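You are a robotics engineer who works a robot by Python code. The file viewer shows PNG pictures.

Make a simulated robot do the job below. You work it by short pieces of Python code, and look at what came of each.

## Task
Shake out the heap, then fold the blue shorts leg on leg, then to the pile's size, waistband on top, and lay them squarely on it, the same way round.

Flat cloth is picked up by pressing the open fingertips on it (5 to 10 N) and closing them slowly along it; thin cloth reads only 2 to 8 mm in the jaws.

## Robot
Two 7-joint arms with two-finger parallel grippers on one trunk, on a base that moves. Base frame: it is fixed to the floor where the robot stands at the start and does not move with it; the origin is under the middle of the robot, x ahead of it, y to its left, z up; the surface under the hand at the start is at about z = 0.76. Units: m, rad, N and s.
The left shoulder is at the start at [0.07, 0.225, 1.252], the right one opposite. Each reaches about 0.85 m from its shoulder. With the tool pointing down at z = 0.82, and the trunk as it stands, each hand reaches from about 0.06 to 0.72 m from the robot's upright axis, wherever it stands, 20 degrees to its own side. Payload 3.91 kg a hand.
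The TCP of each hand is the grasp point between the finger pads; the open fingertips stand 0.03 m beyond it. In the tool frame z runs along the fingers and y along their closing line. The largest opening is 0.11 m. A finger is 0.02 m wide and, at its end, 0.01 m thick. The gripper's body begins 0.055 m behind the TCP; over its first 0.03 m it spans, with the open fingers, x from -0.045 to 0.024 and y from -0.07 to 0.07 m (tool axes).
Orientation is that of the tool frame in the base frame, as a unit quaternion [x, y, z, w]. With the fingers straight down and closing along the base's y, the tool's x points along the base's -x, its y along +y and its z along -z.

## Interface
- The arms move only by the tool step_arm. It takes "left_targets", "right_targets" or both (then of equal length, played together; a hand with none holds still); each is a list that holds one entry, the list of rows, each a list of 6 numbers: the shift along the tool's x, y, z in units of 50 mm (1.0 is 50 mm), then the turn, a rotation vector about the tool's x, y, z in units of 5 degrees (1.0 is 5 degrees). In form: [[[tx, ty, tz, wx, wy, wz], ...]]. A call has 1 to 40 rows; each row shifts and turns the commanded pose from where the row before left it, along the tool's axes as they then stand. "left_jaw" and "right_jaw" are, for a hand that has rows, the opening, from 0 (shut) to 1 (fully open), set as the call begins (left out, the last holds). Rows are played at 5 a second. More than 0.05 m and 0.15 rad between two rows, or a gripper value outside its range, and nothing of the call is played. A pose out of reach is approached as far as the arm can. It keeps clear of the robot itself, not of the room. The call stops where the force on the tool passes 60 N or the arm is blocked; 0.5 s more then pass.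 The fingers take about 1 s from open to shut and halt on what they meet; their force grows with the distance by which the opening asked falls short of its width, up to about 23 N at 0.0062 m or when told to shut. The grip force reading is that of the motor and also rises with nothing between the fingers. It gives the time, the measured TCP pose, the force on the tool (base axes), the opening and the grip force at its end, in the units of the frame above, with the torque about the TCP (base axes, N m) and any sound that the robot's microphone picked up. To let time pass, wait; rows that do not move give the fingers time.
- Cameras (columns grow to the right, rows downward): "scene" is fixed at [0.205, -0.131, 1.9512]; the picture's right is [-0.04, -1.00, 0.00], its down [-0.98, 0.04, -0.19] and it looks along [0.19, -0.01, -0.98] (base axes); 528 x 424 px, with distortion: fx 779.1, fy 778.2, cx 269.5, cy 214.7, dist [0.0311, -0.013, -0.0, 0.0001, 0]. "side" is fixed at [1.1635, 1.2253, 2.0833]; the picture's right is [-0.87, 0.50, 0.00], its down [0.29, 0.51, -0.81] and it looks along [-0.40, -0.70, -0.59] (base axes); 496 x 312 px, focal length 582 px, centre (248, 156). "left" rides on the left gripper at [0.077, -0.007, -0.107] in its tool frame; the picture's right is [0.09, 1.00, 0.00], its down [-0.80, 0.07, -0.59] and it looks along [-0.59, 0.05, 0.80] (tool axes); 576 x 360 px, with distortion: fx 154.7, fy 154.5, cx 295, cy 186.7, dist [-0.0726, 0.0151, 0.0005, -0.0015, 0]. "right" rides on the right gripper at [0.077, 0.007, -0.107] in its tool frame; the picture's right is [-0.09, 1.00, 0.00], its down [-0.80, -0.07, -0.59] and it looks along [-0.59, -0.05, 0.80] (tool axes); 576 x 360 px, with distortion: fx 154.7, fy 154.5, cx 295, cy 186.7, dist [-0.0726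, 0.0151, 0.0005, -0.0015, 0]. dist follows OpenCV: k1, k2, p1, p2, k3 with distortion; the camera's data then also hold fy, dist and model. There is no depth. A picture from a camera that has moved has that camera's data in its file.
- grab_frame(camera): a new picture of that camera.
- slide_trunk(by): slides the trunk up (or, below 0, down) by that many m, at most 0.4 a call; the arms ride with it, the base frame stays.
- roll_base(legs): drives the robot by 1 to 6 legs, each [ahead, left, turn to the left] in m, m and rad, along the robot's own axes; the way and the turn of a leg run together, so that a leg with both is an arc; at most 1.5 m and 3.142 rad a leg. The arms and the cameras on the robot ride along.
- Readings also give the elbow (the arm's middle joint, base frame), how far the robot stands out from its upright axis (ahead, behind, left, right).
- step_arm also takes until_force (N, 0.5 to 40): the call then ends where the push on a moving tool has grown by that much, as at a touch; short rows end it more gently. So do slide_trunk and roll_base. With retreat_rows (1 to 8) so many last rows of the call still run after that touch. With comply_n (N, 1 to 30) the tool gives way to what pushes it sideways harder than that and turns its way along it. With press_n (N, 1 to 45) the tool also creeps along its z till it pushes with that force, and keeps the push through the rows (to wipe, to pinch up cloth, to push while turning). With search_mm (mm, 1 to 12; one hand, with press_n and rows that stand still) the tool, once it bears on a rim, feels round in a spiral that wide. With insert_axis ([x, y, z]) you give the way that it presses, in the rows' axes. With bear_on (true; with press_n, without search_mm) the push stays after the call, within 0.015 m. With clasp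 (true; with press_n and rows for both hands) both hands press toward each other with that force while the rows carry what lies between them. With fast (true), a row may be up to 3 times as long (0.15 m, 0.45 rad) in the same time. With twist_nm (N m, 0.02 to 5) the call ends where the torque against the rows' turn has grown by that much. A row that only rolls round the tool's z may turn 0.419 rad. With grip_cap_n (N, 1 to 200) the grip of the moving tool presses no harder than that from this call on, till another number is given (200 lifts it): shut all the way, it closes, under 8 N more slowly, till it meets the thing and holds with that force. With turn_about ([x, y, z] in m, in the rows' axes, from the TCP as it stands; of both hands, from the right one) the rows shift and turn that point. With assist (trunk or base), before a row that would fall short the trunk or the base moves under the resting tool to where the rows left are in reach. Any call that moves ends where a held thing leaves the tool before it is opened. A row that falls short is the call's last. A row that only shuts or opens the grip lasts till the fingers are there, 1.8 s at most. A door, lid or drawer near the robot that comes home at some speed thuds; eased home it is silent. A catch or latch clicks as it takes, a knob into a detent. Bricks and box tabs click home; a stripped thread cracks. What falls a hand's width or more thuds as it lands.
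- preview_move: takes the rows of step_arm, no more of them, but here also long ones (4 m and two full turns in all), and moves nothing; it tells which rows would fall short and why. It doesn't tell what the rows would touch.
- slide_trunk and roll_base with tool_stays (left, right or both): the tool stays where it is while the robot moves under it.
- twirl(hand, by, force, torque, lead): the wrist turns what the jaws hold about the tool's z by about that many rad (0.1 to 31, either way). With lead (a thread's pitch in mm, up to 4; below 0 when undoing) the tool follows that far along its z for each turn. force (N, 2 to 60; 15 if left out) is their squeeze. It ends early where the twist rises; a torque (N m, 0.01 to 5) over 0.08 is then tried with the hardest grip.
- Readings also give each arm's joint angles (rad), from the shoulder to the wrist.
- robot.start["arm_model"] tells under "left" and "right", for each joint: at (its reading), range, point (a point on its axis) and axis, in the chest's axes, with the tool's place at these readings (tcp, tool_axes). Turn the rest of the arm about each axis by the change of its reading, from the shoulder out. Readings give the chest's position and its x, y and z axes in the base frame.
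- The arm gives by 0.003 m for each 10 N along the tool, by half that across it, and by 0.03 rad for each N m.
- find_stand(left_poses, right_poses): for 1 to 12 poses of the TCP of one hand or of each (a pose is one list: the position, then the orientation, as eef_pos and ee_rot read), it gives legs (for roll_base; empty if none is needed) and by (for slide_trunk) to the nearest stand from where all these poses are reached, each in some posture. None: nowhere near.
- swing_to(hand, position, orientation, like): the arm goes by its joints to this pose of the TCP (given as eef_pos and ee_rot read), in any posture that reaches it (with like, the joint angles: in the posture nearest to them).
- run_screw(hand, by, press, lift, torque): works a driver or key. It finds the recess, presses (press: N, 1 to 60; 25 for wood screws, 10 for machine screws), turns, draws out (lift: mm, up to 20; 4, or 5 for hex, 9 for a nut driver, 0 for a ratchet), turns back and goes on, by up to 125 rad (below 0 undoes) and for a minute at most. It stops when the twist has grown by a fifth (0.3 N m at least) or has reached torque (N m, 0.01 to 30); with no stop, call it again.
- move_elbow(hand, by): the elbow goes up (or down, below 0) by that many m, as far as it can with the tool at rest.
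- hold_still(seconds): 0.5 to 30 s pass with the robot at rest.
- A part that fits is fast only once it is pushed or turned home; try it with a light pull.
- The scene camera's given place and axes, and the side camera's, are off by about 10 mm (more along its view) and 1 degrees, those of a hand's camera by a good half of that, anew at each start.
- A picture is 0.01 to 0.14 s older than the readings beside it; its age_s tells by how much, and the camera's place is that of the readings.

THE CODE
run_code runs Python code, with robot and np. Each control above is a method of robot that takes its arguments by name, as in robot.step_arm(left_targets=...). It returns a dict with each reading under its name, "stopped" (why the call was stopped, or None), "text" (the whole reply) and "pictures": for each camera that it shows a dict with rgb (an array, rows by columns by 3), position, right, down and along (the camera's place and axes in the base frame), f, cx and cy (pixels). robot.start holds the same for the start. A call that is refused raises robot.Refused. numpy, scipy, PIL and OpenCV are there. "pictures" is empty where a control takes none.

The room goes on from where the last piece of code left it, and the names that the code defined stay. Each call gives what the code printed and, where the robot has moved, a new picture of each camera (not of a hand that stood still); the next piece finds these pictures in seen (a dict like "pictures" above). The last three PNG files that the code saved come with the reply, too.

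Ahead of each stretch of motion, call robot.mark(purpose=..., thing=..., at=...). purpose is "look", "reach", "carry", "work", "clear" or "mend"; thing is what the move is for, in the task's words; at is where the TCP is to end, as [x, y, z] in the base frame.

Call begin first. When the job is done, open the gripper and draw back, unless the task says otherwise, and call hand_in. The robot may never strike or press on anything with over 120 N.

Request:
begin()

```text
The code runs in /workdir/runs/start0.
time_s: 0.0
left_eef_pos: [0.5034, 0.0436, 1.0586]
left_ee_rot: [0.0, 1.0, 0.001, -0.001]
left_ft_force: [0.0, 0.0, 0.0]
left_torque: [0.0, 0.0, 0.0]
left_grip_width: 0.11
left_finger_force: 0.0
left_joint angles: [1.983, 0.271, -1.901, 1.538, -1.37, 0.4, 2.813]
left_elbow: [0.342, 0.287, 1.364]
right_eef_pos: [0.3989, -0.3207, 1.0235]
right_ee_rot: [0.0, 1.0, 0.0, -0.001]
right_ft_force: [0.0, 0.0, 0.0]
right_torque: [0.0, 0.0, 0.0]
right_grip_width: 0.11
right_finger_force: 0.1
right_joint angles: [-0.464, 2.213, 0.325, 2.142, -1.066, 0.351, 2.491]
right_elbow: [0.17, -0.461, 1.409]
trunk travel left (down, up): [-0.747, 0.193]
robot x, y, heading: [-0.0024, -0.0002, 0.001]
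stands out: [0.55, 0.26, 0.36, 0.54]
chest position: [0.005, -0.0016, 1.2516]
chest axes: [[1.0, 0.0, -0.004], [0.0, 1.0, 0.0013], [0.004, -0.0013, 1.0]]
at 0 s; pictures: scene, right, left, side
```

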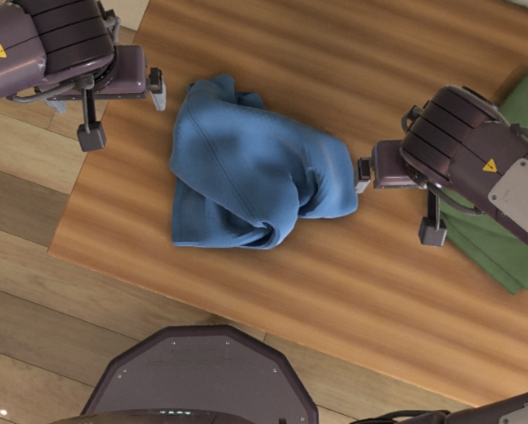

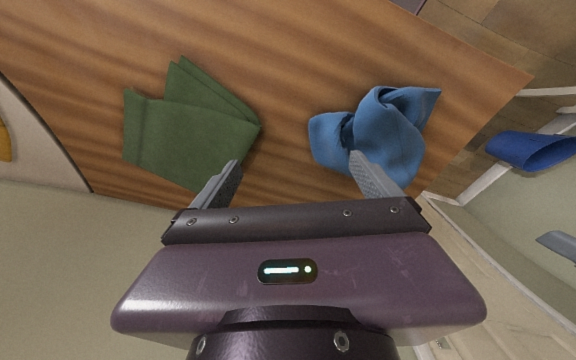

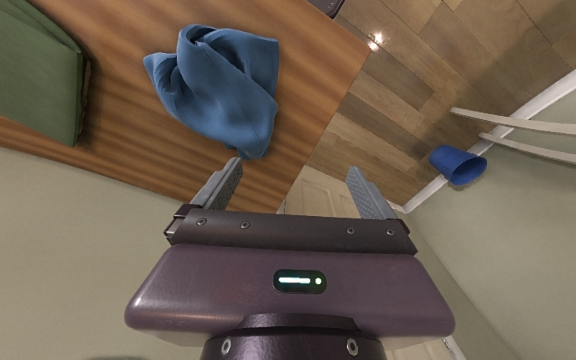

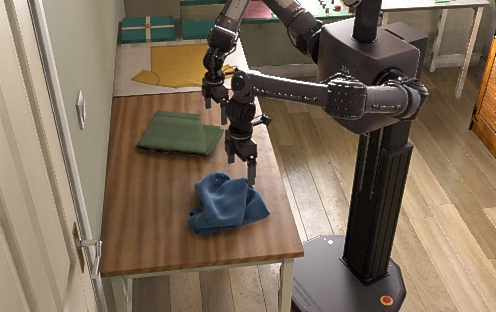

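```python
import cv2, os
from PIL import Image
print(robot.start.keys())
P=robot.start['pictures']
for k,v in P.items():
    print(k,{a:(b if a!='rgb' else b.shape) for a,b in v.items()})
def save(img,name,s=2,box=None):
    im=img
    if box is not None:
        im=im[box[1]:box[3],box[0]:box[2]]
    im=cv2.resize(im,None,fx=s,fy=s,interpolation=cv2.INTER_CUBIC)
    Image.fromarray(im).save(name)
save(P['scene']['rgb'],'a.png',2.5)
save(P['side']['rgb'],'b.png',4,(80,60,330,300))
save(P['right']['rgb'],'c.png',3,(60,0,500,240))
print(robot.start['arm_model'])
```

```text
dict_keys(['stopped', 'text', 'time_s', 'left_eef_pos', 'left_ee_rot', 'left_ft_force', 'left_torque', 'left_grip_width', 'left_finger_force', 'left_joint angles', 'left_elbow', 'right_eef_pos', 'right_ee_rot', 'right_ft_force', 'right_torque', 'right_grip_width', 'right_finger_force', 'right_joint angles', 'right_elbow', 'trunk travel left (down, up)', 'robot x, y, heading', 'stands out', 'chest position', 'chest axes', 'pictures', 'arm_model'])
scene {'position': array([ 0.205 , -0.131 ,  1.9512]), 'right': array([-0.0409, -0.9992,  0.    ]), 'down': array([-0.9805,  0.0402, -0.1923]), 'along': array([ 0.1922, -0.0079, -0.9813]), 'f': 779.1, 'cx': 269.5, 'cy': 214.7, 'fy': 778.2, 'dist': array([ 0.0311, -0.013 , -0.    ,  0.0001,  0.    ]), 'model': 'radial', 'age_s': 0.028, 'rgb': (424, 528, 3)}
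right {'position': array([ 0.3212, -0.3131,  1.13  ]), 'right': array([8.91e-02, 9.96e-01, 7.00e-04]), 'down': array([ 0.802 , -0.0723,  0.5929]), 'along': array([ 0.5906, -0.0523, -0.8053]), 'f': 154.7, 'cx': 295.0, 'cy': 186.7, 'fy': 154.5, 'dist': array([-0.0726,  0.0151,  0.0005, -0.0015,  0.    ]), 'model': 'radial', 'age_s': 0.05, 'rgb': (360, 576, 3)}
left {'position': array([0.4261, 0.0371, 1.1659]), 'right': array([-0.0882,  0.9961,  0.0014]), 'down': array([0.8015, 0.0701, 0.5938]), 'along': array([ 0.5914,  0.0536, -0.8046]), 'f': 154.7, 'cx': 295.0, 'cy': 186.7, 'fy': 154.5, 'dist': array([-0.0726,  0.0151,  0.0005, -0.0015,  0.    ]), 'model': 'radial', 'age_s': 0.054, 'rgb': (360, 576, 3)}
side {'position': array([1.1635, 1.2253, 2.0833]), 'right': array([-0.8658,  0.5004,  0.    ]), 'down': array([ 0.2948,  0.5102, -0.8079]), 'along': array([-0.4043, -0.6995, -0.5893]), 'f': 582.2, 'cx': 248.0, 'cy': 156.0, 'age_s': 0.035, 'rgb': (312, 496, 3)}
{'left': {'at': [1.98304, 0.27053, -1.89997, 1.53764, -1.37026, 0.40055, 2.81347], 'range': [[-1.15192, 2.96706], [-0.40143, 2.56563], [-2.56563, 2.56563], [0.03491, 2.51327], [-1.46608, 1.46608], [-2.00713, 2.00713], [-3.00197, 3.00197]], 'point': [[0.065, 0.1566, 0.0003], [0.065, 0.2266, 0.0002], [0.1443, 0.2507, 0.0352], [0.3366, 0.2887, 0.1131], [0.4654, 0.0374, 0.0699], [0.4936, 0.0467, 0.0011], [0.494, 0.0466, -0.0539]], 'axis': [[0.0, -1.0, 0.0013], [-0.4044, 0.0012, 0.9146], [-0.8813, -0.2678, -0.3893], [0.3036, 0.3104, -0.9008], [-0.8689, -0.2978, -0.3955], [-0.3227, 0.9465, -0.0039], [-0.007, 0.0017, 1.0]], 'slides': [False, False, False, False, False, False, False], 'tcp': [0.4949, 0.0464, -0.1889], 'tool_axes': [[-1.0, -0.0005, -0.007], [-0.0005, 1.0, -0.0017], [0.007, -0.0017, -1.0]]}, 'right': {'at': [-0.46391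, 2.2129, 0.32515, 2.14239, -1.06552, 0.35011, 2.48989], 'range': [[-1.15192, 2.96706], [-0.40143, 2.56563], [-2.56563, 2.56563], [0.03491, 2.51327], [-1.46608, 1.46608], [-2.00713, 2.00713], [-3.00197, 3.00197]], 'point': [[0.065, -0.1534, 0.0007], [0.065, -0.2234, 0.0008], [0.0889, -0.2954, 0.0491], [0.164, -0.4596, 0.1582], [0.3686, -0.3018, 0.0364], [0.3895, -0.3176, -0.0339], [0.3898, -0.3177, -0.0889]], 'axis': [[0.0, -1.0, 0.0013], [-0.8961, 0.0006, 0.4438], [0.2658, -0.8002, 0.5377], [0.0505, 0.5685, 0.8211], [0.7443, -0.5696, 0.3486], [0.6072, 0.7946, 0.002], [0.006, -0.0021, -1.0]], 'slides': [False, False, False, False, False, False, False], 'tcp': [0.3906, -0.318, -0.2239], 'tool_axes': [[-1.0, 0.0008, -0.006], [0.0009, 1.0, -0.0021], [0.006, -0.0021, -1.0]]}}
at 0 s; pictures: a.png, b.png, c.png
```

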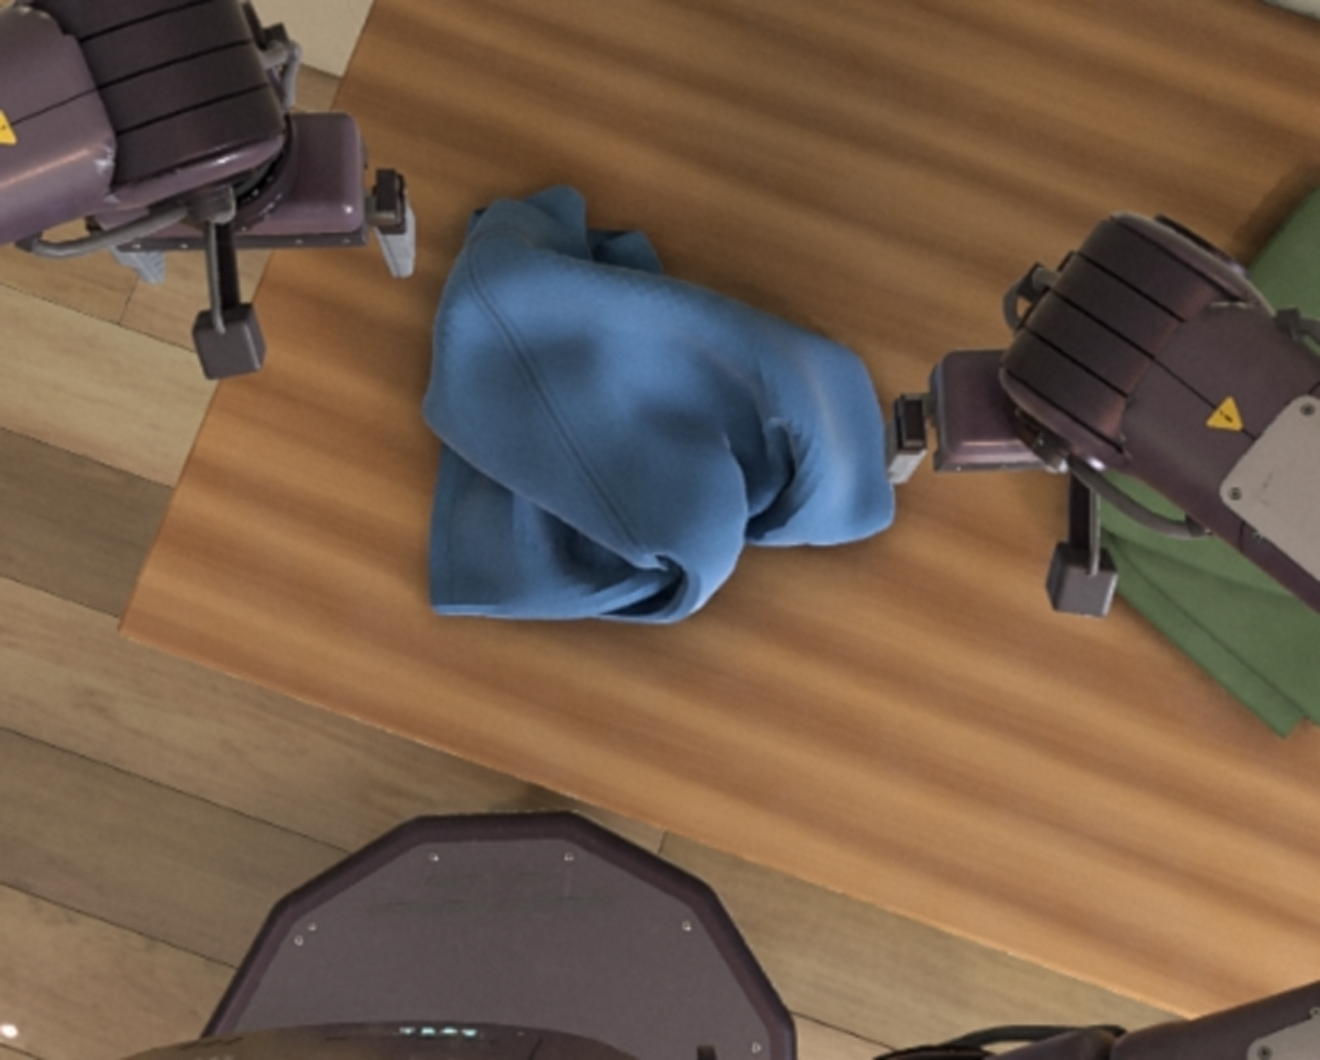

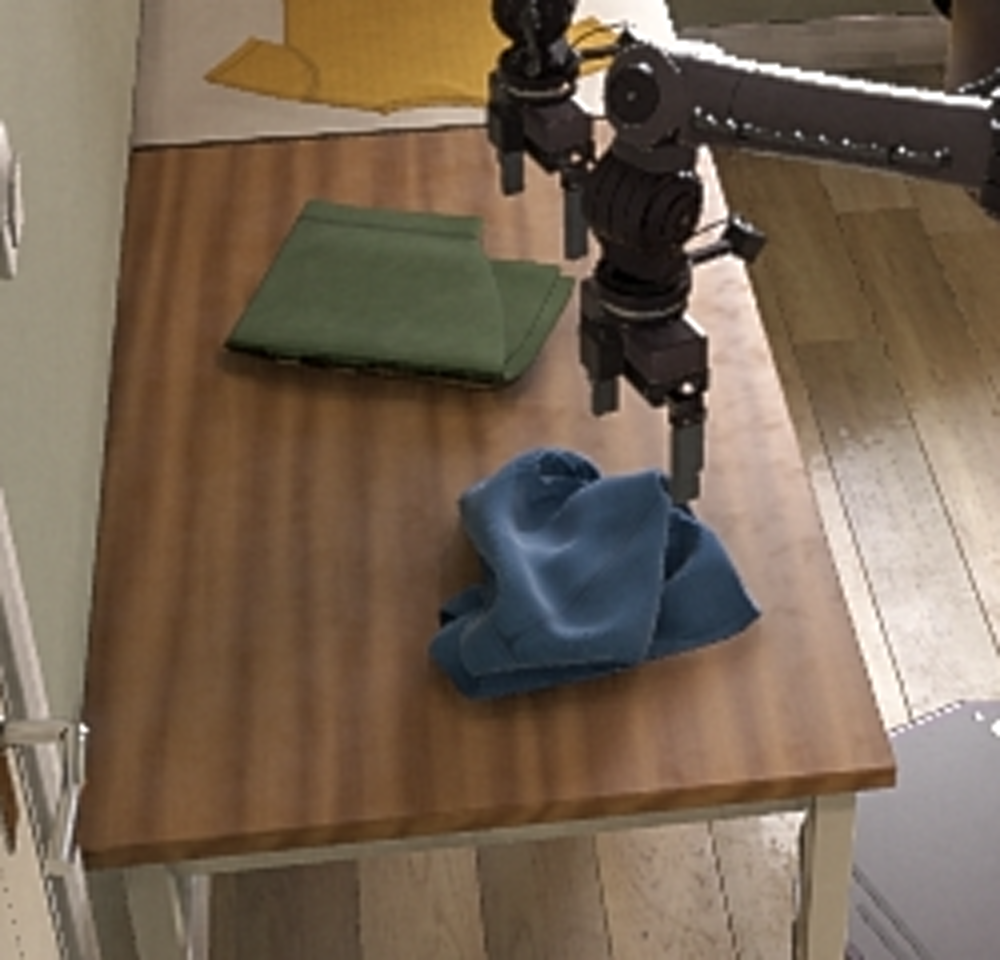

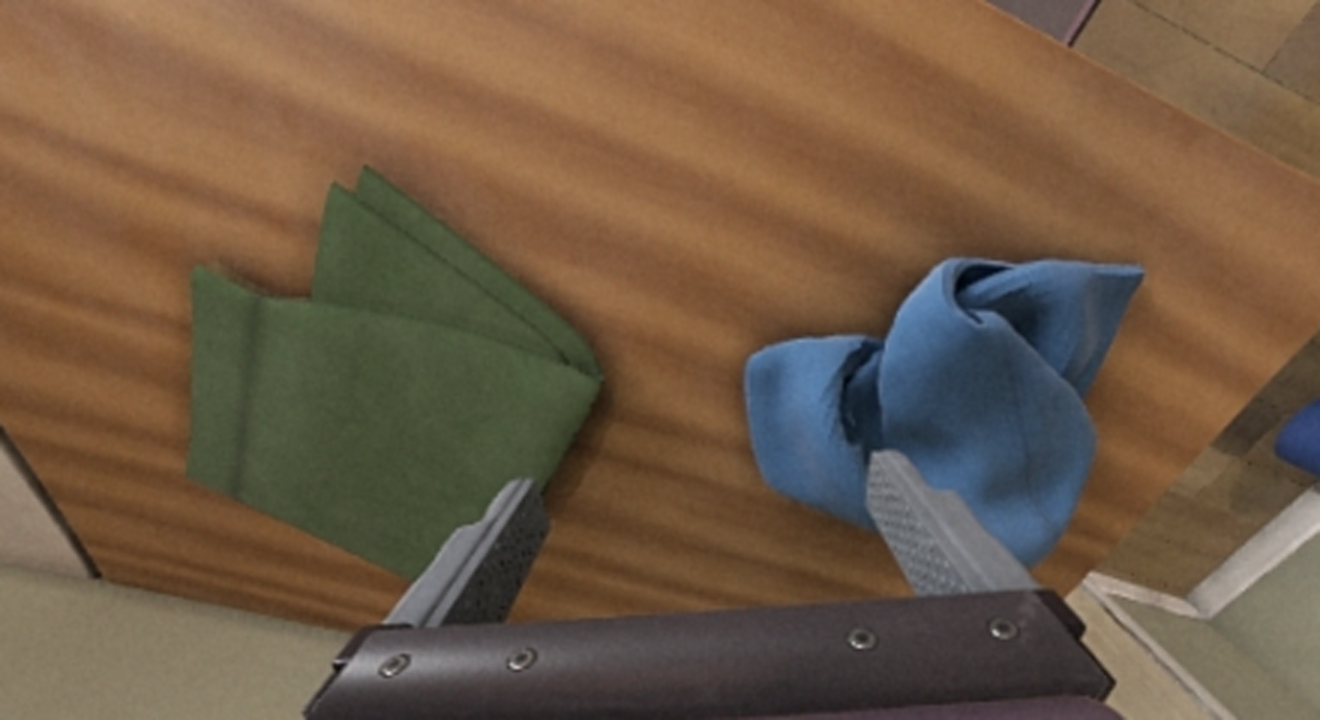

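```python
from scipy.spatial.transform import Rotation as R
def camK(c):
    return np.array([[c['f'],0,c['cx']],[0,c.get('fy',c['f']),c['cy']],[0,0,1.]]), np.array(c.get('dist',np.zeros(5)),float)
def camR(c): return np.array([c['right'],c['down'],c['along']],float)
def proj(c,pts):
    pts=np.atleast_2d(np.array(pts,float))
    pc=(pts-c['position'])@camR(c).T
    K,d=camK(c)
    x=pc[:,0]/pc[:,2]; y=pc[:,1]/pc[:,2]
    r2=x*x+y*y
    rad=1+d[0]*r2+d[1]*r2**2+d[4]*r2**3
    xd=x*rad+2*d[2]*x*y+d[3]*(r2+2*x*x); yd=y*rad+d[2]*(r2+2*y*y)+2*d[3]*x*y
    uv=np.stack([K[0,0]*xd+K[0,2],K[1,1]*yd+K[1,2]],1)
    uv[pc[:,2]<=0.01]=-1e4
    uv[r2>7]=-1e4
    return uv
def ray(c,uv):
    K,d=camK(c)
    p=cv2.undistortPointsIter(np.array(uv,float).reshape(-1,1,2),K,d,None,None,(3,100,1e-9)).reshape(-1,2)
    v=np.c_[p,np.ones(len(p))]@camR(c)
    return v/np.linalg.norm(v,axis=1,keepdims=True)
def hit(c,uv,z=0.76):
    v=ray(c,uv); t=(z-c['position'][2])/v[:,2]
    return c['position']+v*t[:,None]
def tri(obs):
    A=np.zeros((3,3));b=np.zeros(3)
    for c,uv in obs:
        v=ray(c,uv)[0]; M=np.eye(3)-np.outer(v,v); A+=M;b+=M@c['position']
    p=np.linalg.solve(A,b)
    return p,[np.round(proj(c,p)[0]-np.array(uv),1) for c,uv in obs]
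def ortho(c,z=0.76,xr=(0.0,1.0),yr=(-0.9,0.4),ppm=900,grid=True):
    H=int((xr[1]-xr[0])*ppm);W=int((yr[1]-yr[0])*ppm)
    xs=xr[1]-np.arange(H)/ppm; ys=yr[1]-np.arange(W)/ppm
    X,Y=np.meshgrid(xs,ys,indexing='ij')
    uv=proj(c,np.c_[X.ravel(),Y.ravel(),np.full(X.size,z)]).astype(np.float32)
    im=cv2.remap(c['rgb'],uv[:,0].reshape(H,W),uv[:,1].reshape(H,W),cv2.INTER_CUBIC)
    im=np.ascontiguousarray(im)
    if grid:
        ov=im.copy()
        for x in np.arange(np.ceil(xr[0]*10)/10,xr[1],0.1):
            r=int((xr[1]-x)*ppm);cv2.line(ov,(0,r),(W,r),(255,255,255),1);cv2.putText(im,'%.1f'%x,(2,r-2),0,0.45,(255,255,0),1);cv2.putText(ov,'%.1f'%x,(2,r-2),0,0.45,(255,255,0),1)
        for y in np.arange(np.ceil(yr[0]*10)/10,yr[1],0.1):
            r=int((yr[1]-y)*ppm);cv2.line(ov,(r,0),(r,H),(255,255,255),1);cv2.putText(im,'%.1f'%y,(r+2,12),0,0.45,(255,255,0),1);cv2.putText(ov,'%.1f'%y,(r+2,12),0,0.45,(255,255,0),1)
        im=cv2.addWeighted(im,0.7,ov,0.3,0)
    return im
for n,k in zip('abc',['scene','right','side']):
    Image.fromarray(ortho(P[k],xr=(-0.1,1.0),yr=(-1.0,0.4))).save(n+'.png')
```

```text
at 0 s; pictures: a.png, b.png, c.png
```

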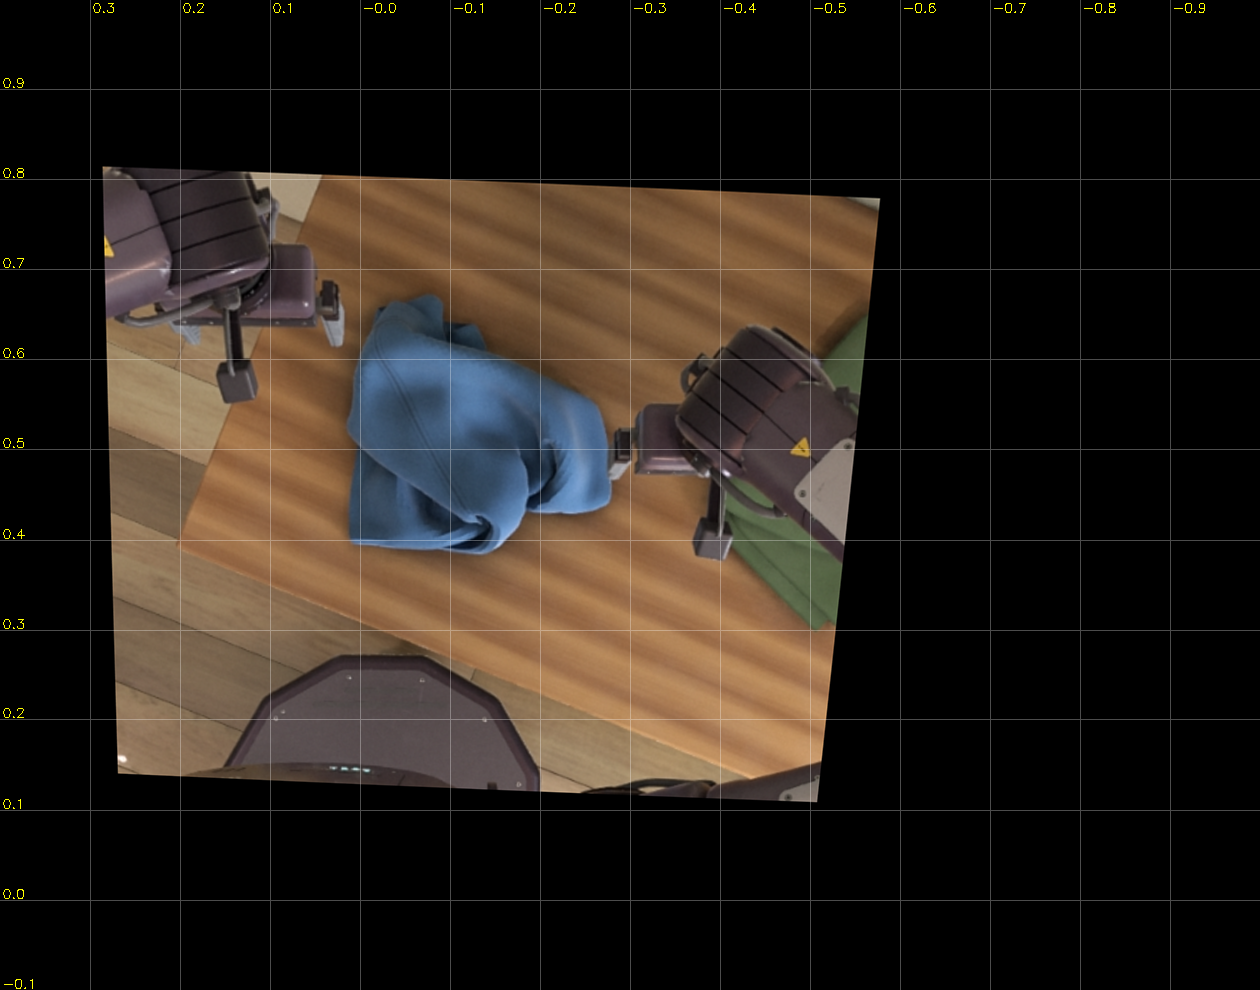

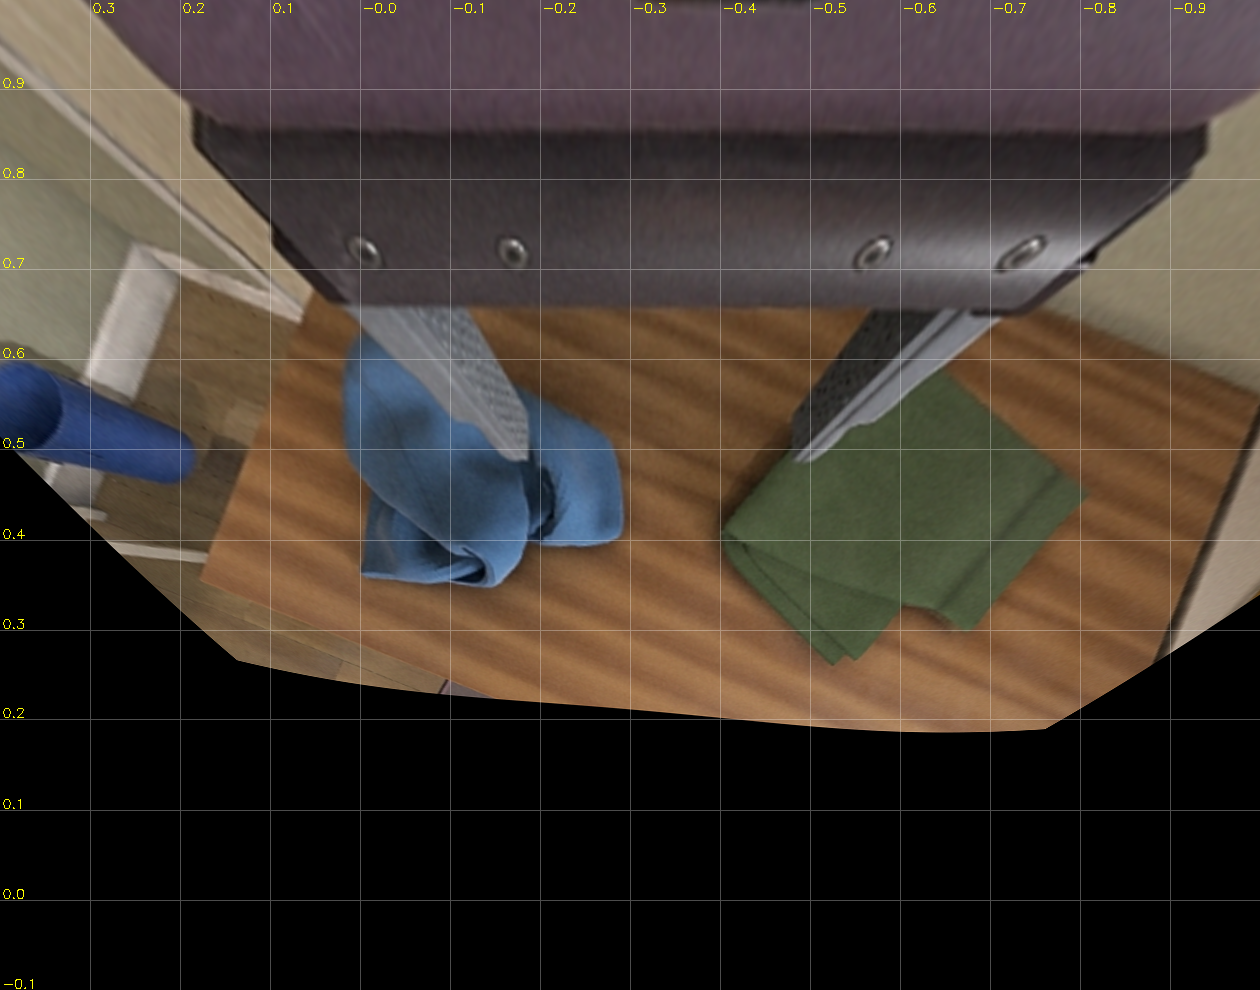

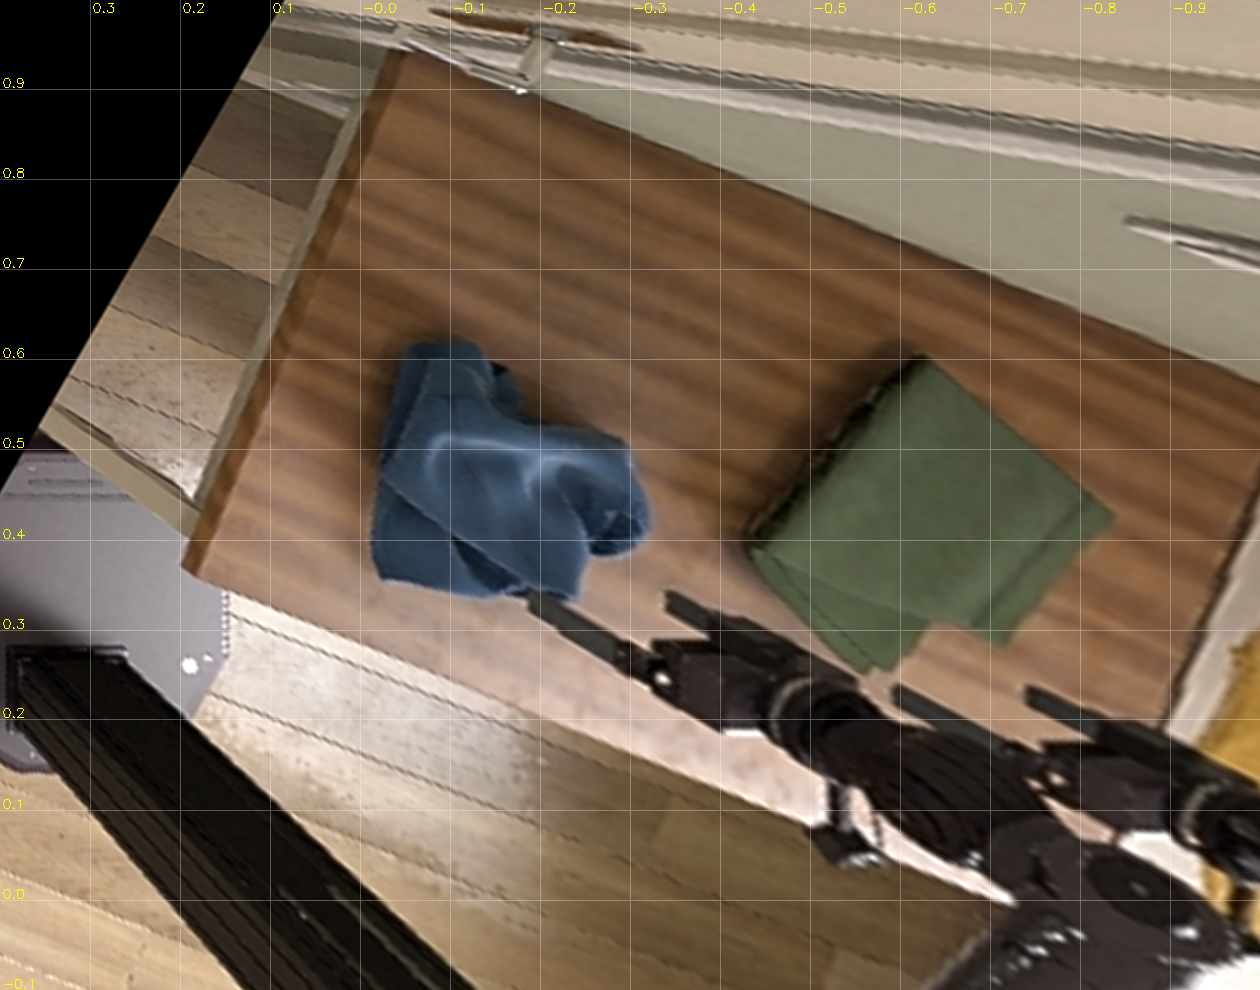

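```python
def grab(cam,n=1):
    acc=None
    for i in range(n):
        r=robot.grab_frame(camera=cam)
        c=r['pictures'][cam]
        acc=c['rgb'].astype(float) if acc is None else acc+c['rgb']
    c=dict(c); c['rgb']=np.clip(acc/n+0.5,0,255).astype(np.uint8)
    return c
def enh(im,clip=2.0):
    lab=cv2.cvtColor(im,cv2.COLOR_RGB2LAB)
    lab[...,0]=cv2.createCLAHE(clip,(3,3)).apply(lab[...,0])
    return cv2.cvtColor(lab,cv2.COLOR_LAB2RGB)
def zoom(c,box,s,name,e=True,ticks=20):
    im=c['rgb'][box[1]:box[3],box[0]:box[2]]
    im=cv2.resize(im,None,fx=s,fy=s,interpolation=cv2.INTER_LANCZOS4)
    if e: im=enh(im)
    im=np.ascontiguousarray(im)
    for u in range((box[0]//ticks+1)*ticks,box[2],ticks):
        x=int((u-box[0]+0.5)*s);cv2.line(im,(x,0),(x,8),(255,255,0),1);cv2.putText(im,str(u),(x-12,20),0,0.4,(255,255,0),1)
    for v in range((box[1]//ticks+1)*ticks,box[3],ticks):
        y=int((v-box[1]+0.5)*s);cv2.line(im,(0,y),(8,y),(255,255,0),1);cv2.putText(im,str(v),(10,y+4),0,0.4,(255,255,0),1)
    Image.fromarray(im).save(name)
P0={k:grab(k,4) for k in ['scene','left','right','side']}
zoom(P0['scene'],(150,55,380,270),5,'a.png')
zoom(P0['left'],(130,10,300,175),6,'b.png')
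zoom(P0['side'],(175,160,285,245),10,'c.png')
```

```text
at 0 s; pictures: a.png, b.png, c.png
```

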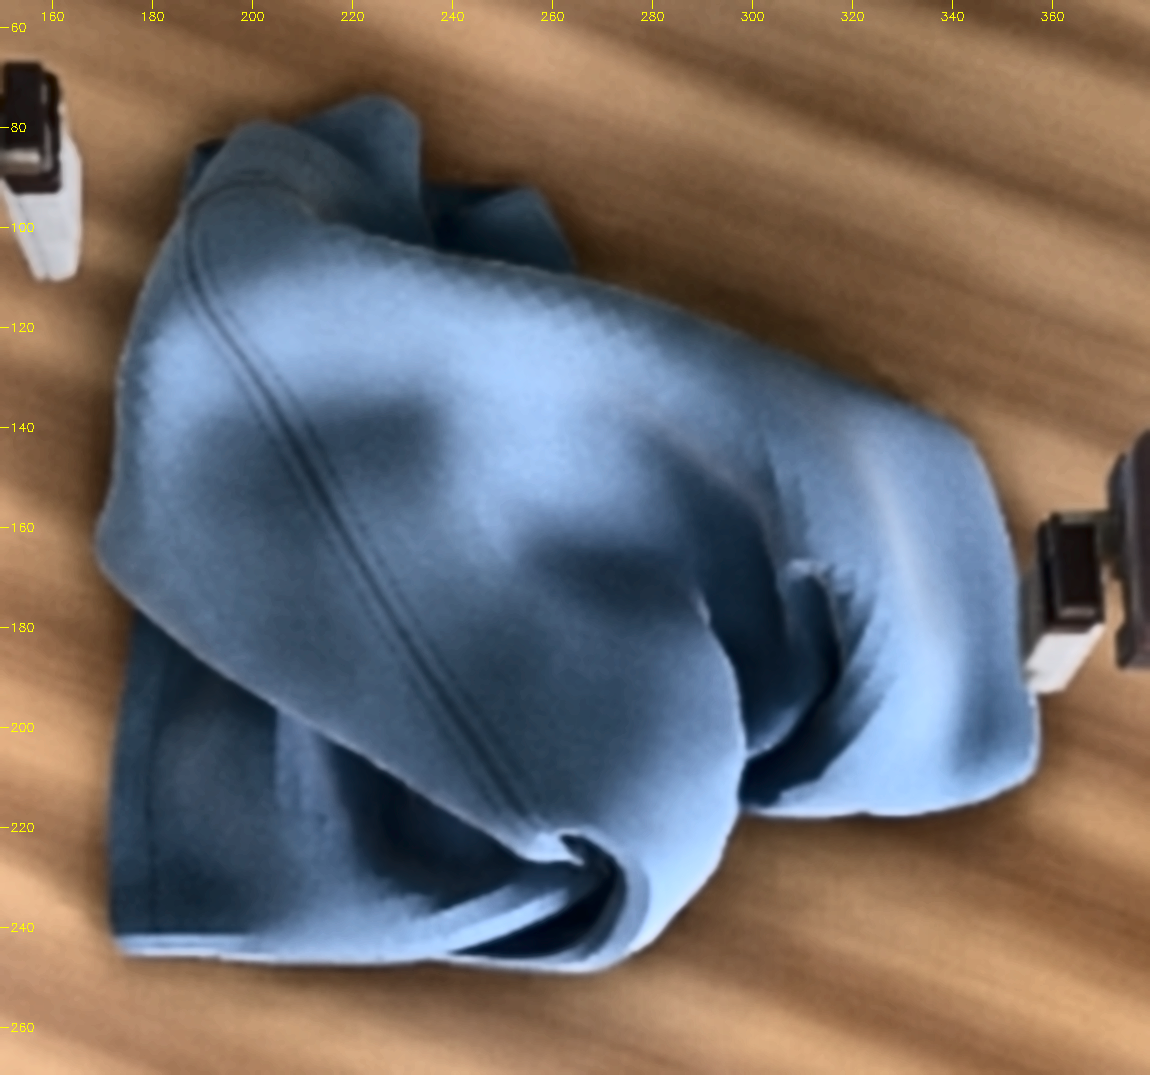

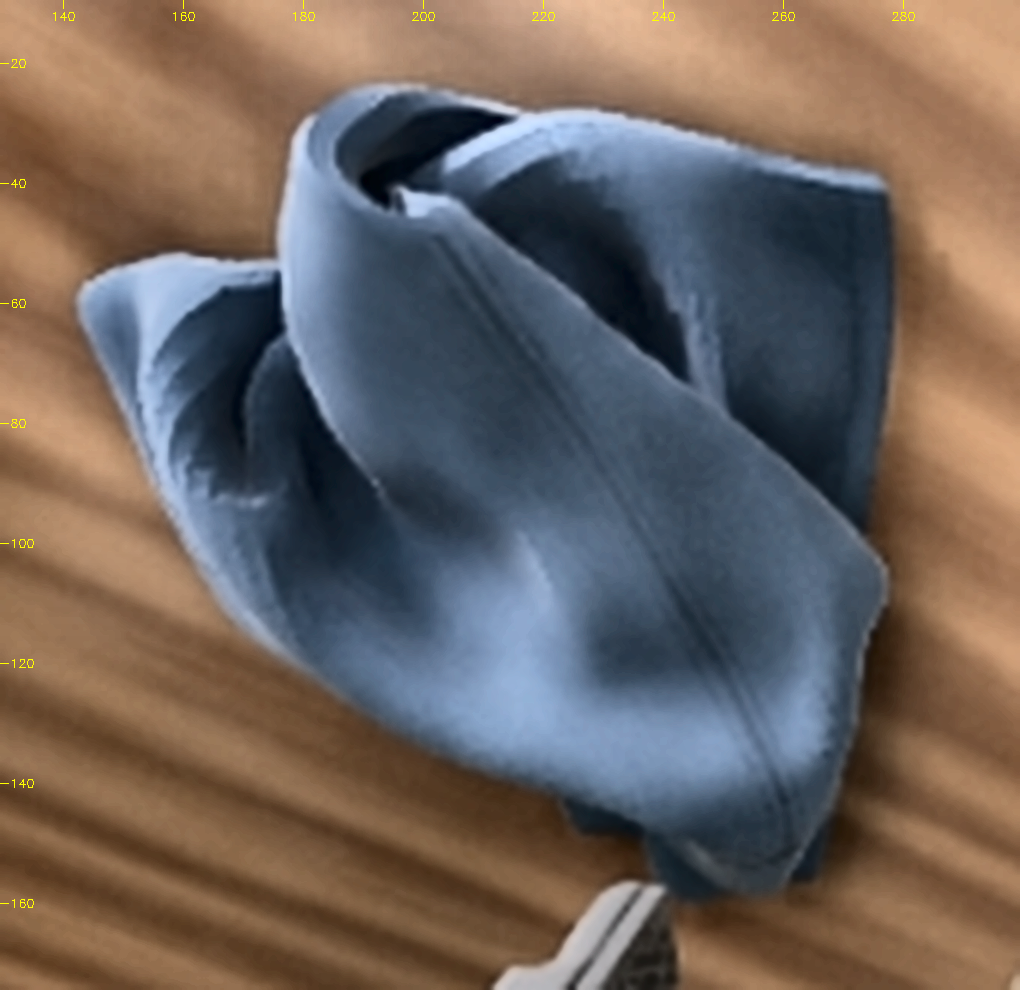

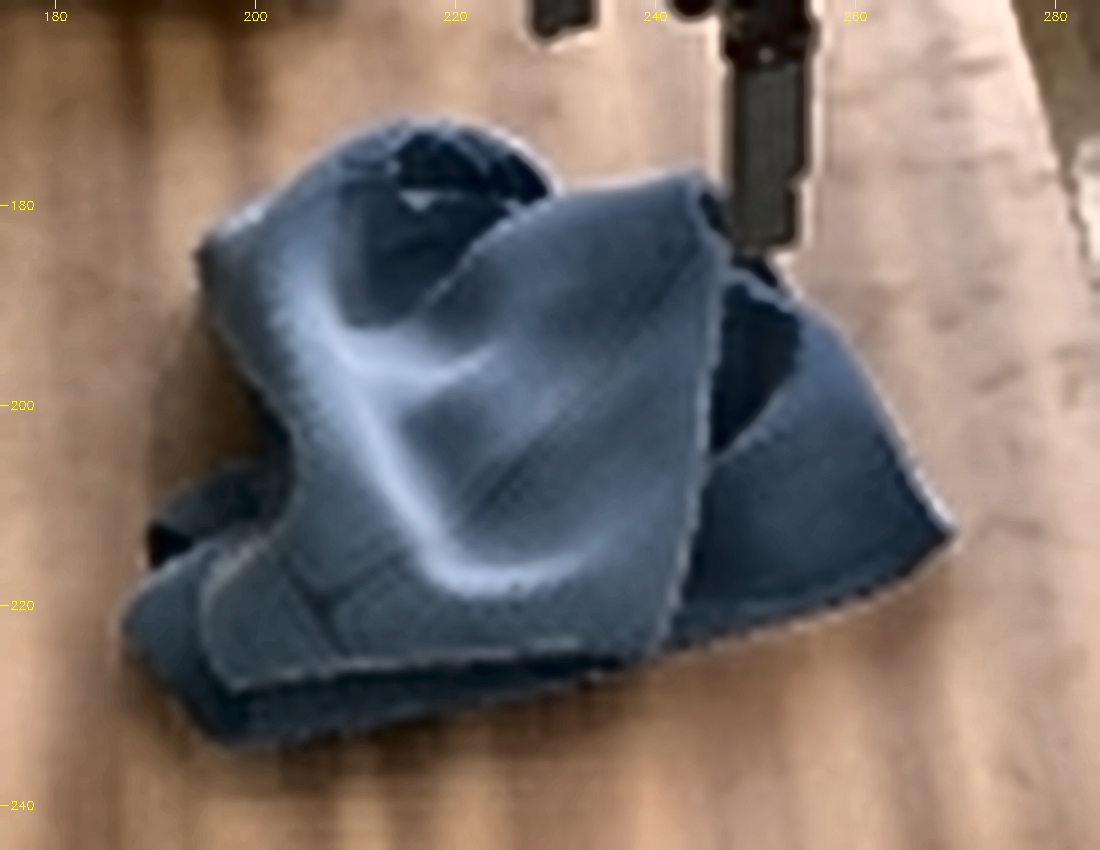

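```python
S=robot.start
def tips(st,h,half=0.06,dz=0.03):
    p=np.array(st[h+'_eef_pos']);M=R.from_quat(st[h+'_ee_rot']).as_matrix()
    return np.array([p+M@np.array([0,s*half,dz]) for s in(-1,1)])
for h in['left','right']:
    for k in P0: print(h,k,proj(P0[k],tips(S,h)).round(1).tolist())
def multi(items,name,s=8,r=18,cols=4):
    tiles=[]
    for c,(u,v) in items:
        u=int(round(u));v=int(round(v))
        pad=cv2.copyMakeBorder(c['rgb'],r,r,r,r,cv2.BORDER_CONSTANT)
        t=cv2.resize(pad[v:v+2*r+1,u:u+2*r+1],None,fx=s,fy=s,interpolation=cv2.INTER_CUBIC).copy()
        m=int((r+0.5)*s)
        cv2.drawMarker(t,(m,m),(255,0,0),cv2.MARKER_CROSS,9,1)
        for i in range(-15,16,5):
            cv2.line(t,(m+i*s,0),(m+i*s,6),(255,255,0),1);cv2.line(t,(0,m+i*s),(6,m+i*s),(255,255,0),1)
        cv2.putText(t,'%d,%d'%(u,v),(10,22),0,0.5,(0,255,0),1)
        tiles.append(t)
    while len(tiles)%cols: tiles.append(np.zeros_like(tiles[0]))
    Image.fromarray(np.vstack([np.hstack(tiles[i:i+cols]) for i in range(0,len(tiles),cols)])).save(name)
sc,sd,le,ri=[P0[k] for k in['scene','side','left','right']]
multi([(sc,(48,252)),(sd,(303,252)),(ri,(535,78)),(le,(371,49)),
       (sc,(172,245)),(sd,(270,213)),(ri,(441,89)),(le,(277,39)),
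       (sc,(160,110)),(sc,(60,111)),(sc,(359,192)),(sc,(515,294)),
       (sd,(251,184)),(sd,(231,163)),(sd,(224,124)),(sd,(208,108))],'a.png')
zoom(ri,(105,40,280,205),6,'b.png')
zoom(sd,(125,100,235,170),10,'c.png')
```

```text
left scene [[166.7, 125.2], [69.0, 128.9]]
left left [[234.9, 163.4], [351.8, 172.5]]
left right [[549.9, 239.7], [768.3, 248.7]]
left side [[231.5, 164.0], [251.6, 185.6]]
right scene [[462.1, 202.0], [366.5, 205.9]]
right left [[-10000.0, -10000.0], [-10000.0, -10000.0]]
right right [[236.8, 173.5], [353.8, 164.3]]
right side [[208.3, 109.9], [224.2, 125.8]]
at 0 s; pictures: a.png, b.png, c.png
```

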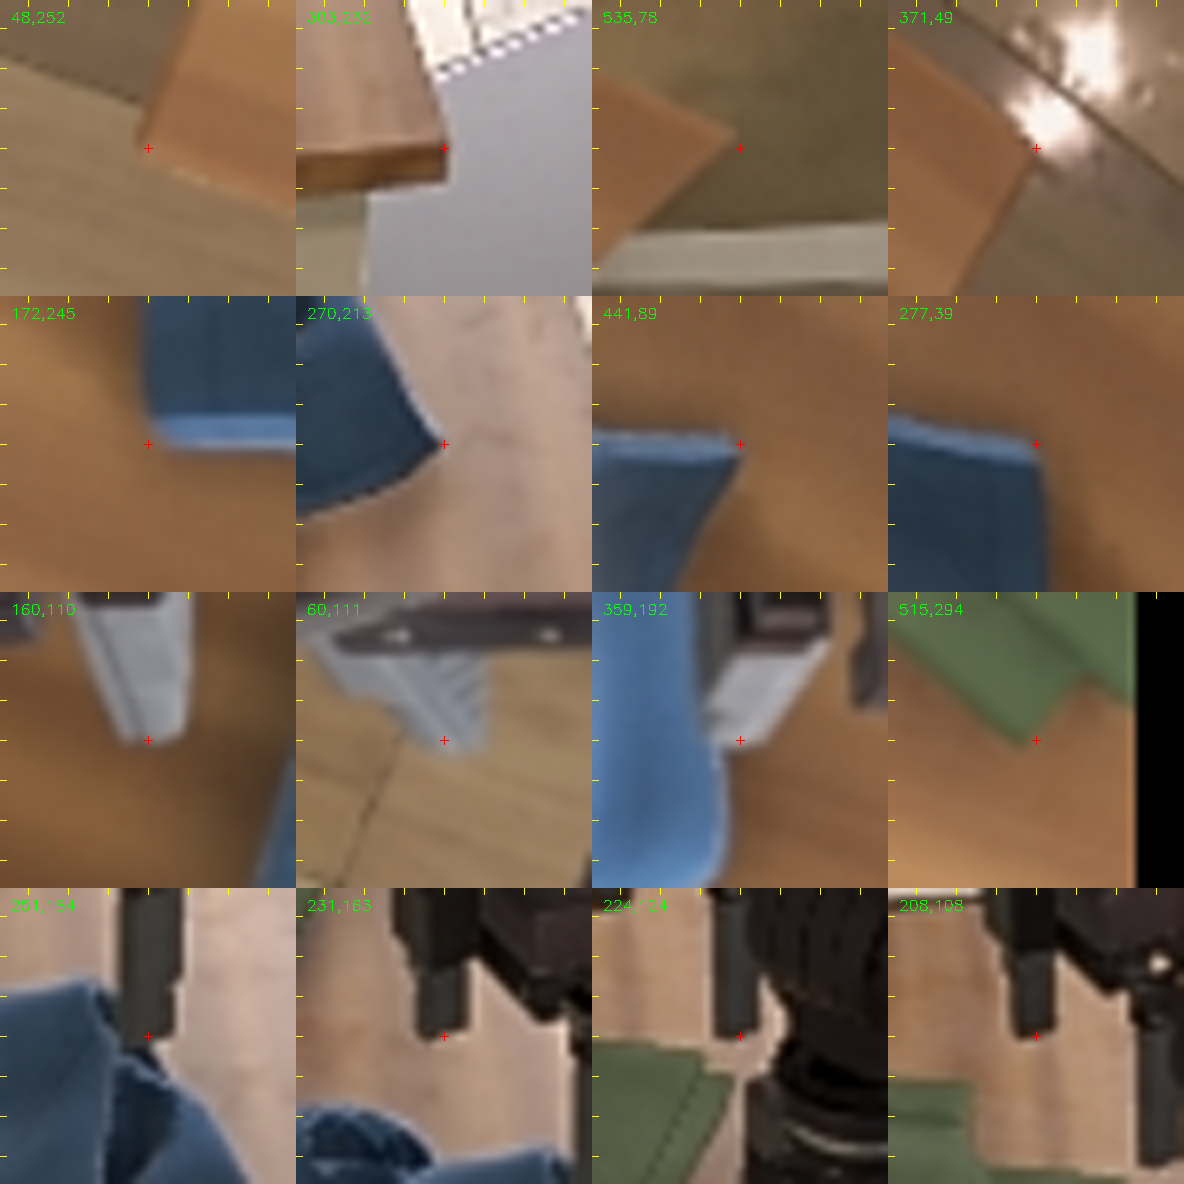

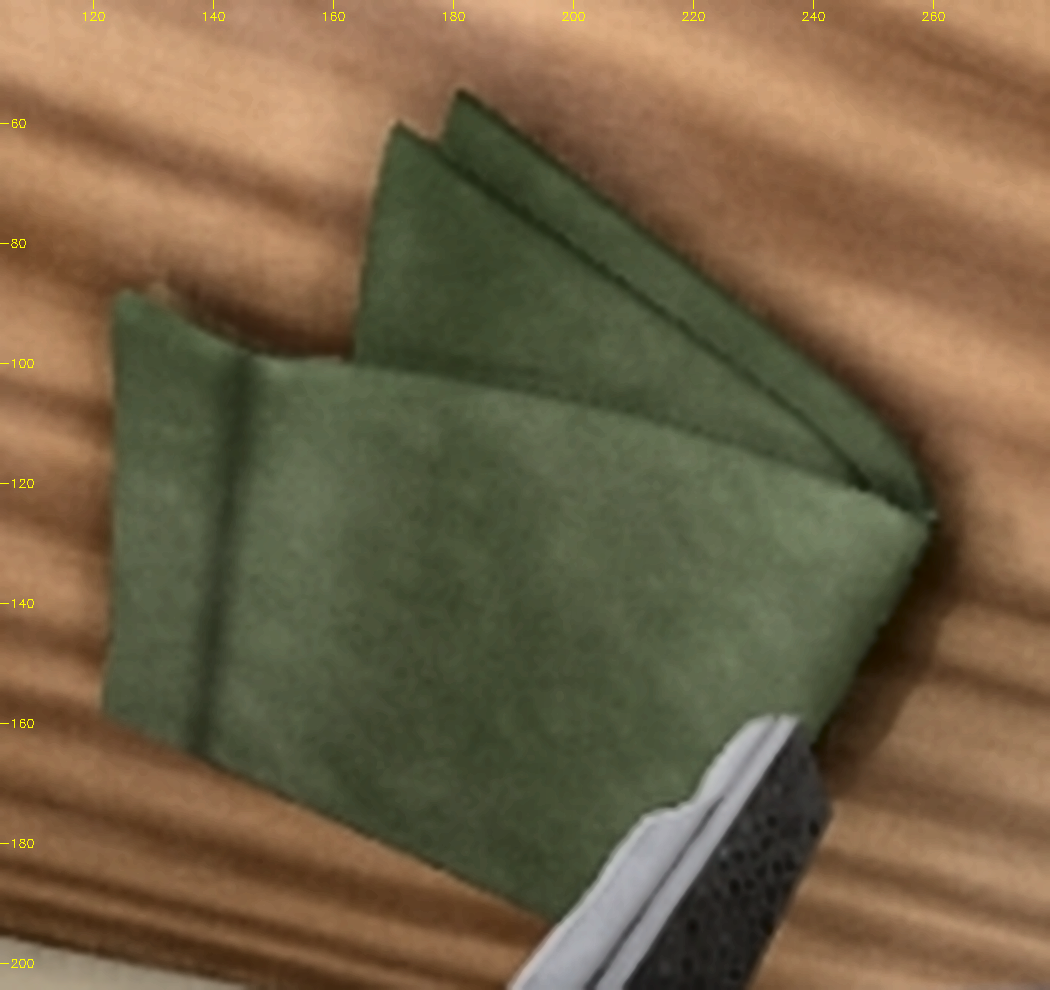

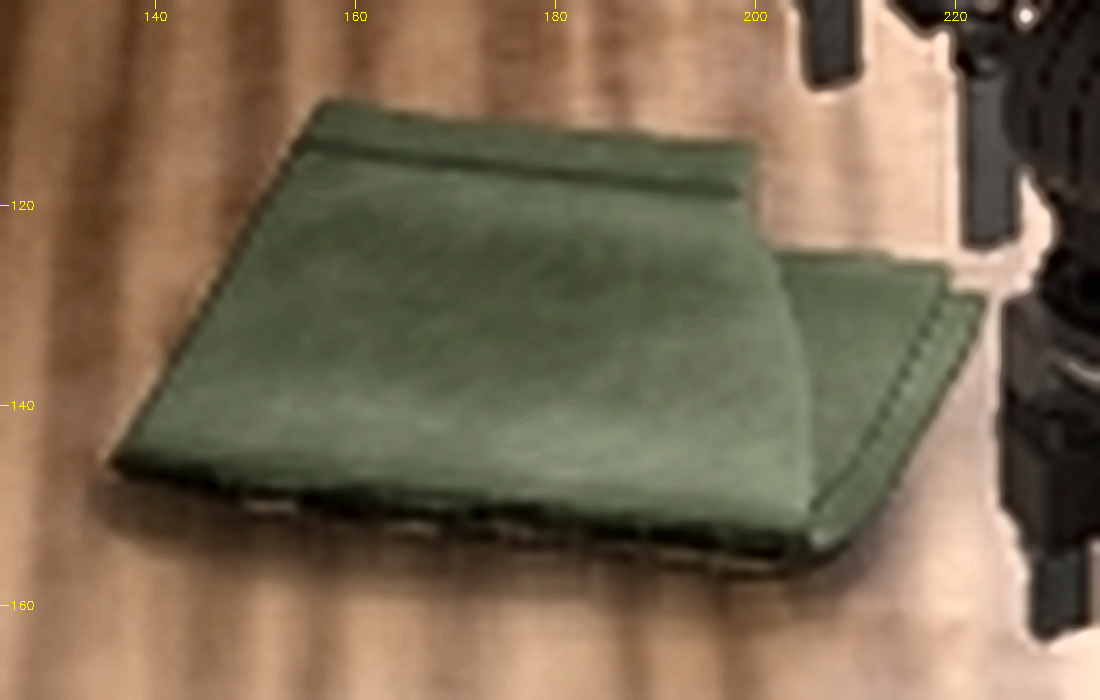

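```python
from scipy.optimize import least_squares
COR={k:np.zeros(6) for k in['scene','side','left','right']}
def corr(c,k,x=None):
    x=COR[k] if x is None else x
    M=camR(c); U,_,Vt=np.linalg.svd(M); M=U@Vt
    d=dict(c); d['position']=np.array(c['position'])+x[:3]@M
    M2=R.from_rotvec(x[3:]).as_matrix()@M
    d['right'],d['down'],d['along']=M2
    return d
def tp(st,h,v):
    return np.array(st[h+'_eef_pos'])+R.from_quat(st[h+'_ee_rot']).apply(v)
known=[ # (cam pic, key, 3d, uv, sigma)
 (sc,'scene',tp(S,'left',[0.008,-0.06,0.03]),(160.5,110),1.2),
 (sc,'scene',tp(S,'left',[0.008,0.06,0.03]),(61,113),1.5),
 (sc,'scene',tp(S,'right',[0.008,0.06,0.03]),(358.5,192.5),1.2),
 (sd,'side',tp(S,'left',[0,0.064,0.03]),(251,184.7),1),
 (sd,'side',tp(S,'left',[0,-0.056,0.03]),(230.7,163),1),
 (sd,'side',tp(S,'right',[0,0.064,0.03]),(223.5,124),1),
 (sd,'side',tp(S,'right',[0,-0.056,0.03]),(207.7,108),1),
 (ri,'right',tp(S,'right',[0.008,-0.06,0.03]),(234,159),2),
 (ri,'right',tp(S,'right',[0.008,0.06,0.03]),(354.5,151),8),
 (le,'left',tp(S,'left',[0.008,-0.06,0.03]),(236,157),8),
]
free={'tc':[(sc,'scene',(46.3,251.8)),(sd,'side',(303.3,251.3)),(ri,'right',(534.8,76.2)),(le,'left',(370.8,49.2))],
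 'hem':[(sc,'scene',(172.3,243.5)),(sd,'side',(269.7,212.7)),(ri,'right',(441,89.7)),(le,'left',(277.3,40.3))],
 'g1':[(sc,'scene',(513.3,294.8)),(sd,'side',(223.2,129)),(ri,'right',(181.3,54))],
 'gC':[(sd,'side',(156.7,109)),(ri,'right',(121.3,158.5))],
 'gD':[(sd,'side',(200,113.7)),(ri,'right',(123.5,87.5))],
 'g2':[(sd,'side',(219.3,125.7)),(ri,'right',(170.6,59.5))],
 'gA':[(sd,'side',(205.7,152)),(ri,'right',(260,125.5))],
 'crotch':[(sc,'scene',(257,222)),(sd,'side',(245,183)),(le,'left',(200,45.5))],
}
for h,c in(('left',le),('right',ri)): print(h,proj(c,[tp(S,h,[0.008,-0.06,0.03]),tp(S,h,[0.008,0.06,0.03])]))
known=known[:7]
keys=list(COR)
def BA(known,free,onz={'tc':0.76}):
    names=list(free)
    x0=np.r_[np.zeros(24),np.concatenate([tri([(c,uv) for c,k,uv in free[n]])[0] for n in names])]
    def res(x):
        cs={k:x[6*i:6*i+6] for i,k in enumerate(keys)};r=[]
        for k in keys:
            s=1 if k in('scene','side') else 0.6
            r+=list(cs[k][:3]/(np.array([0.008,0.008,0.015])*s))+list(cs[k][3:]/(0.014*s))
        for c,k,p,uv,sg in known: r+=list((proj(corr(c,k,cs[k]),p)[0]-uv)/sg)
        for j,n in enumerate(names):
            p=x[24+3*j:27+3*j]
            for c,k,uv in free[n]: r+=list((proj(corr(c,k,cs[k]),p)[0]-uv)/(2.5 if n=='crotch' else 0.8))
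            if n in onz: r.append((p[2]-onz[n])/0.004)
        return np.array(r)
    o=least_squares(res,x0)
    for i,k in enumerate(keys): COR[k]=o.x[6*i:6*i+6]; print(k,COR[k].round(4))
    print('rms',np.sqrt(np.mean(o.fun[24:]**2)),np.abs(o.fun[24:]).max())
    out={n:o.x[24+3*j:27+3*j] for j,n in enumerate(names)}
    for n in out: print(n,out[n].round(3))
    return out
pts=BA(known,free)
C0={k:corr(P0[k],k) for k in P0}
ims=[ortho(C0[k],xr=(0.1,1.0),yr=(-1.0,0.3)) for k in['scene','left','side']]
for n,i in zip('abc',ims): Image.fromarray(i).save(n+'.png')
```

```text
left [[233.79838956 156.10018019]
 [354.10571606 165.75788055]]
right [[234.37086756 166.76486892]
 [354.87224935 157.09417773]]
scene [-0.0005  0.0048 -0.0027  0.0213 -0.0105  0.0081]
side [-0.0002 -0.0023  0.0001  0.0049 -0.0024  0.0017]
left [ 0.0004  0.0013 -0.0046  0.0005  0.0023 -0.0044]
right [ 0.0012  0.0056 -0.0029  0.0045 -0.0049  0.0006]
rms 0.2243354425246202 0.7189652605324189
tc [0.36  0.192 0.76 ]
hem [ 0.365 -0.001  0.771]
g1 [ 0.269 -0.512  0.783]
gC [ 0.447 -0.769  0.794]
gD [ 0.305 -0.647  0.792]
g2 [ 0.275 -0.532  0.788]
gA [ 0.407 -0.393  0.793]
crotch [ 0.387 -0.132  0.817]
at 0 s; pictures: a.png, b.png, c.png
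```

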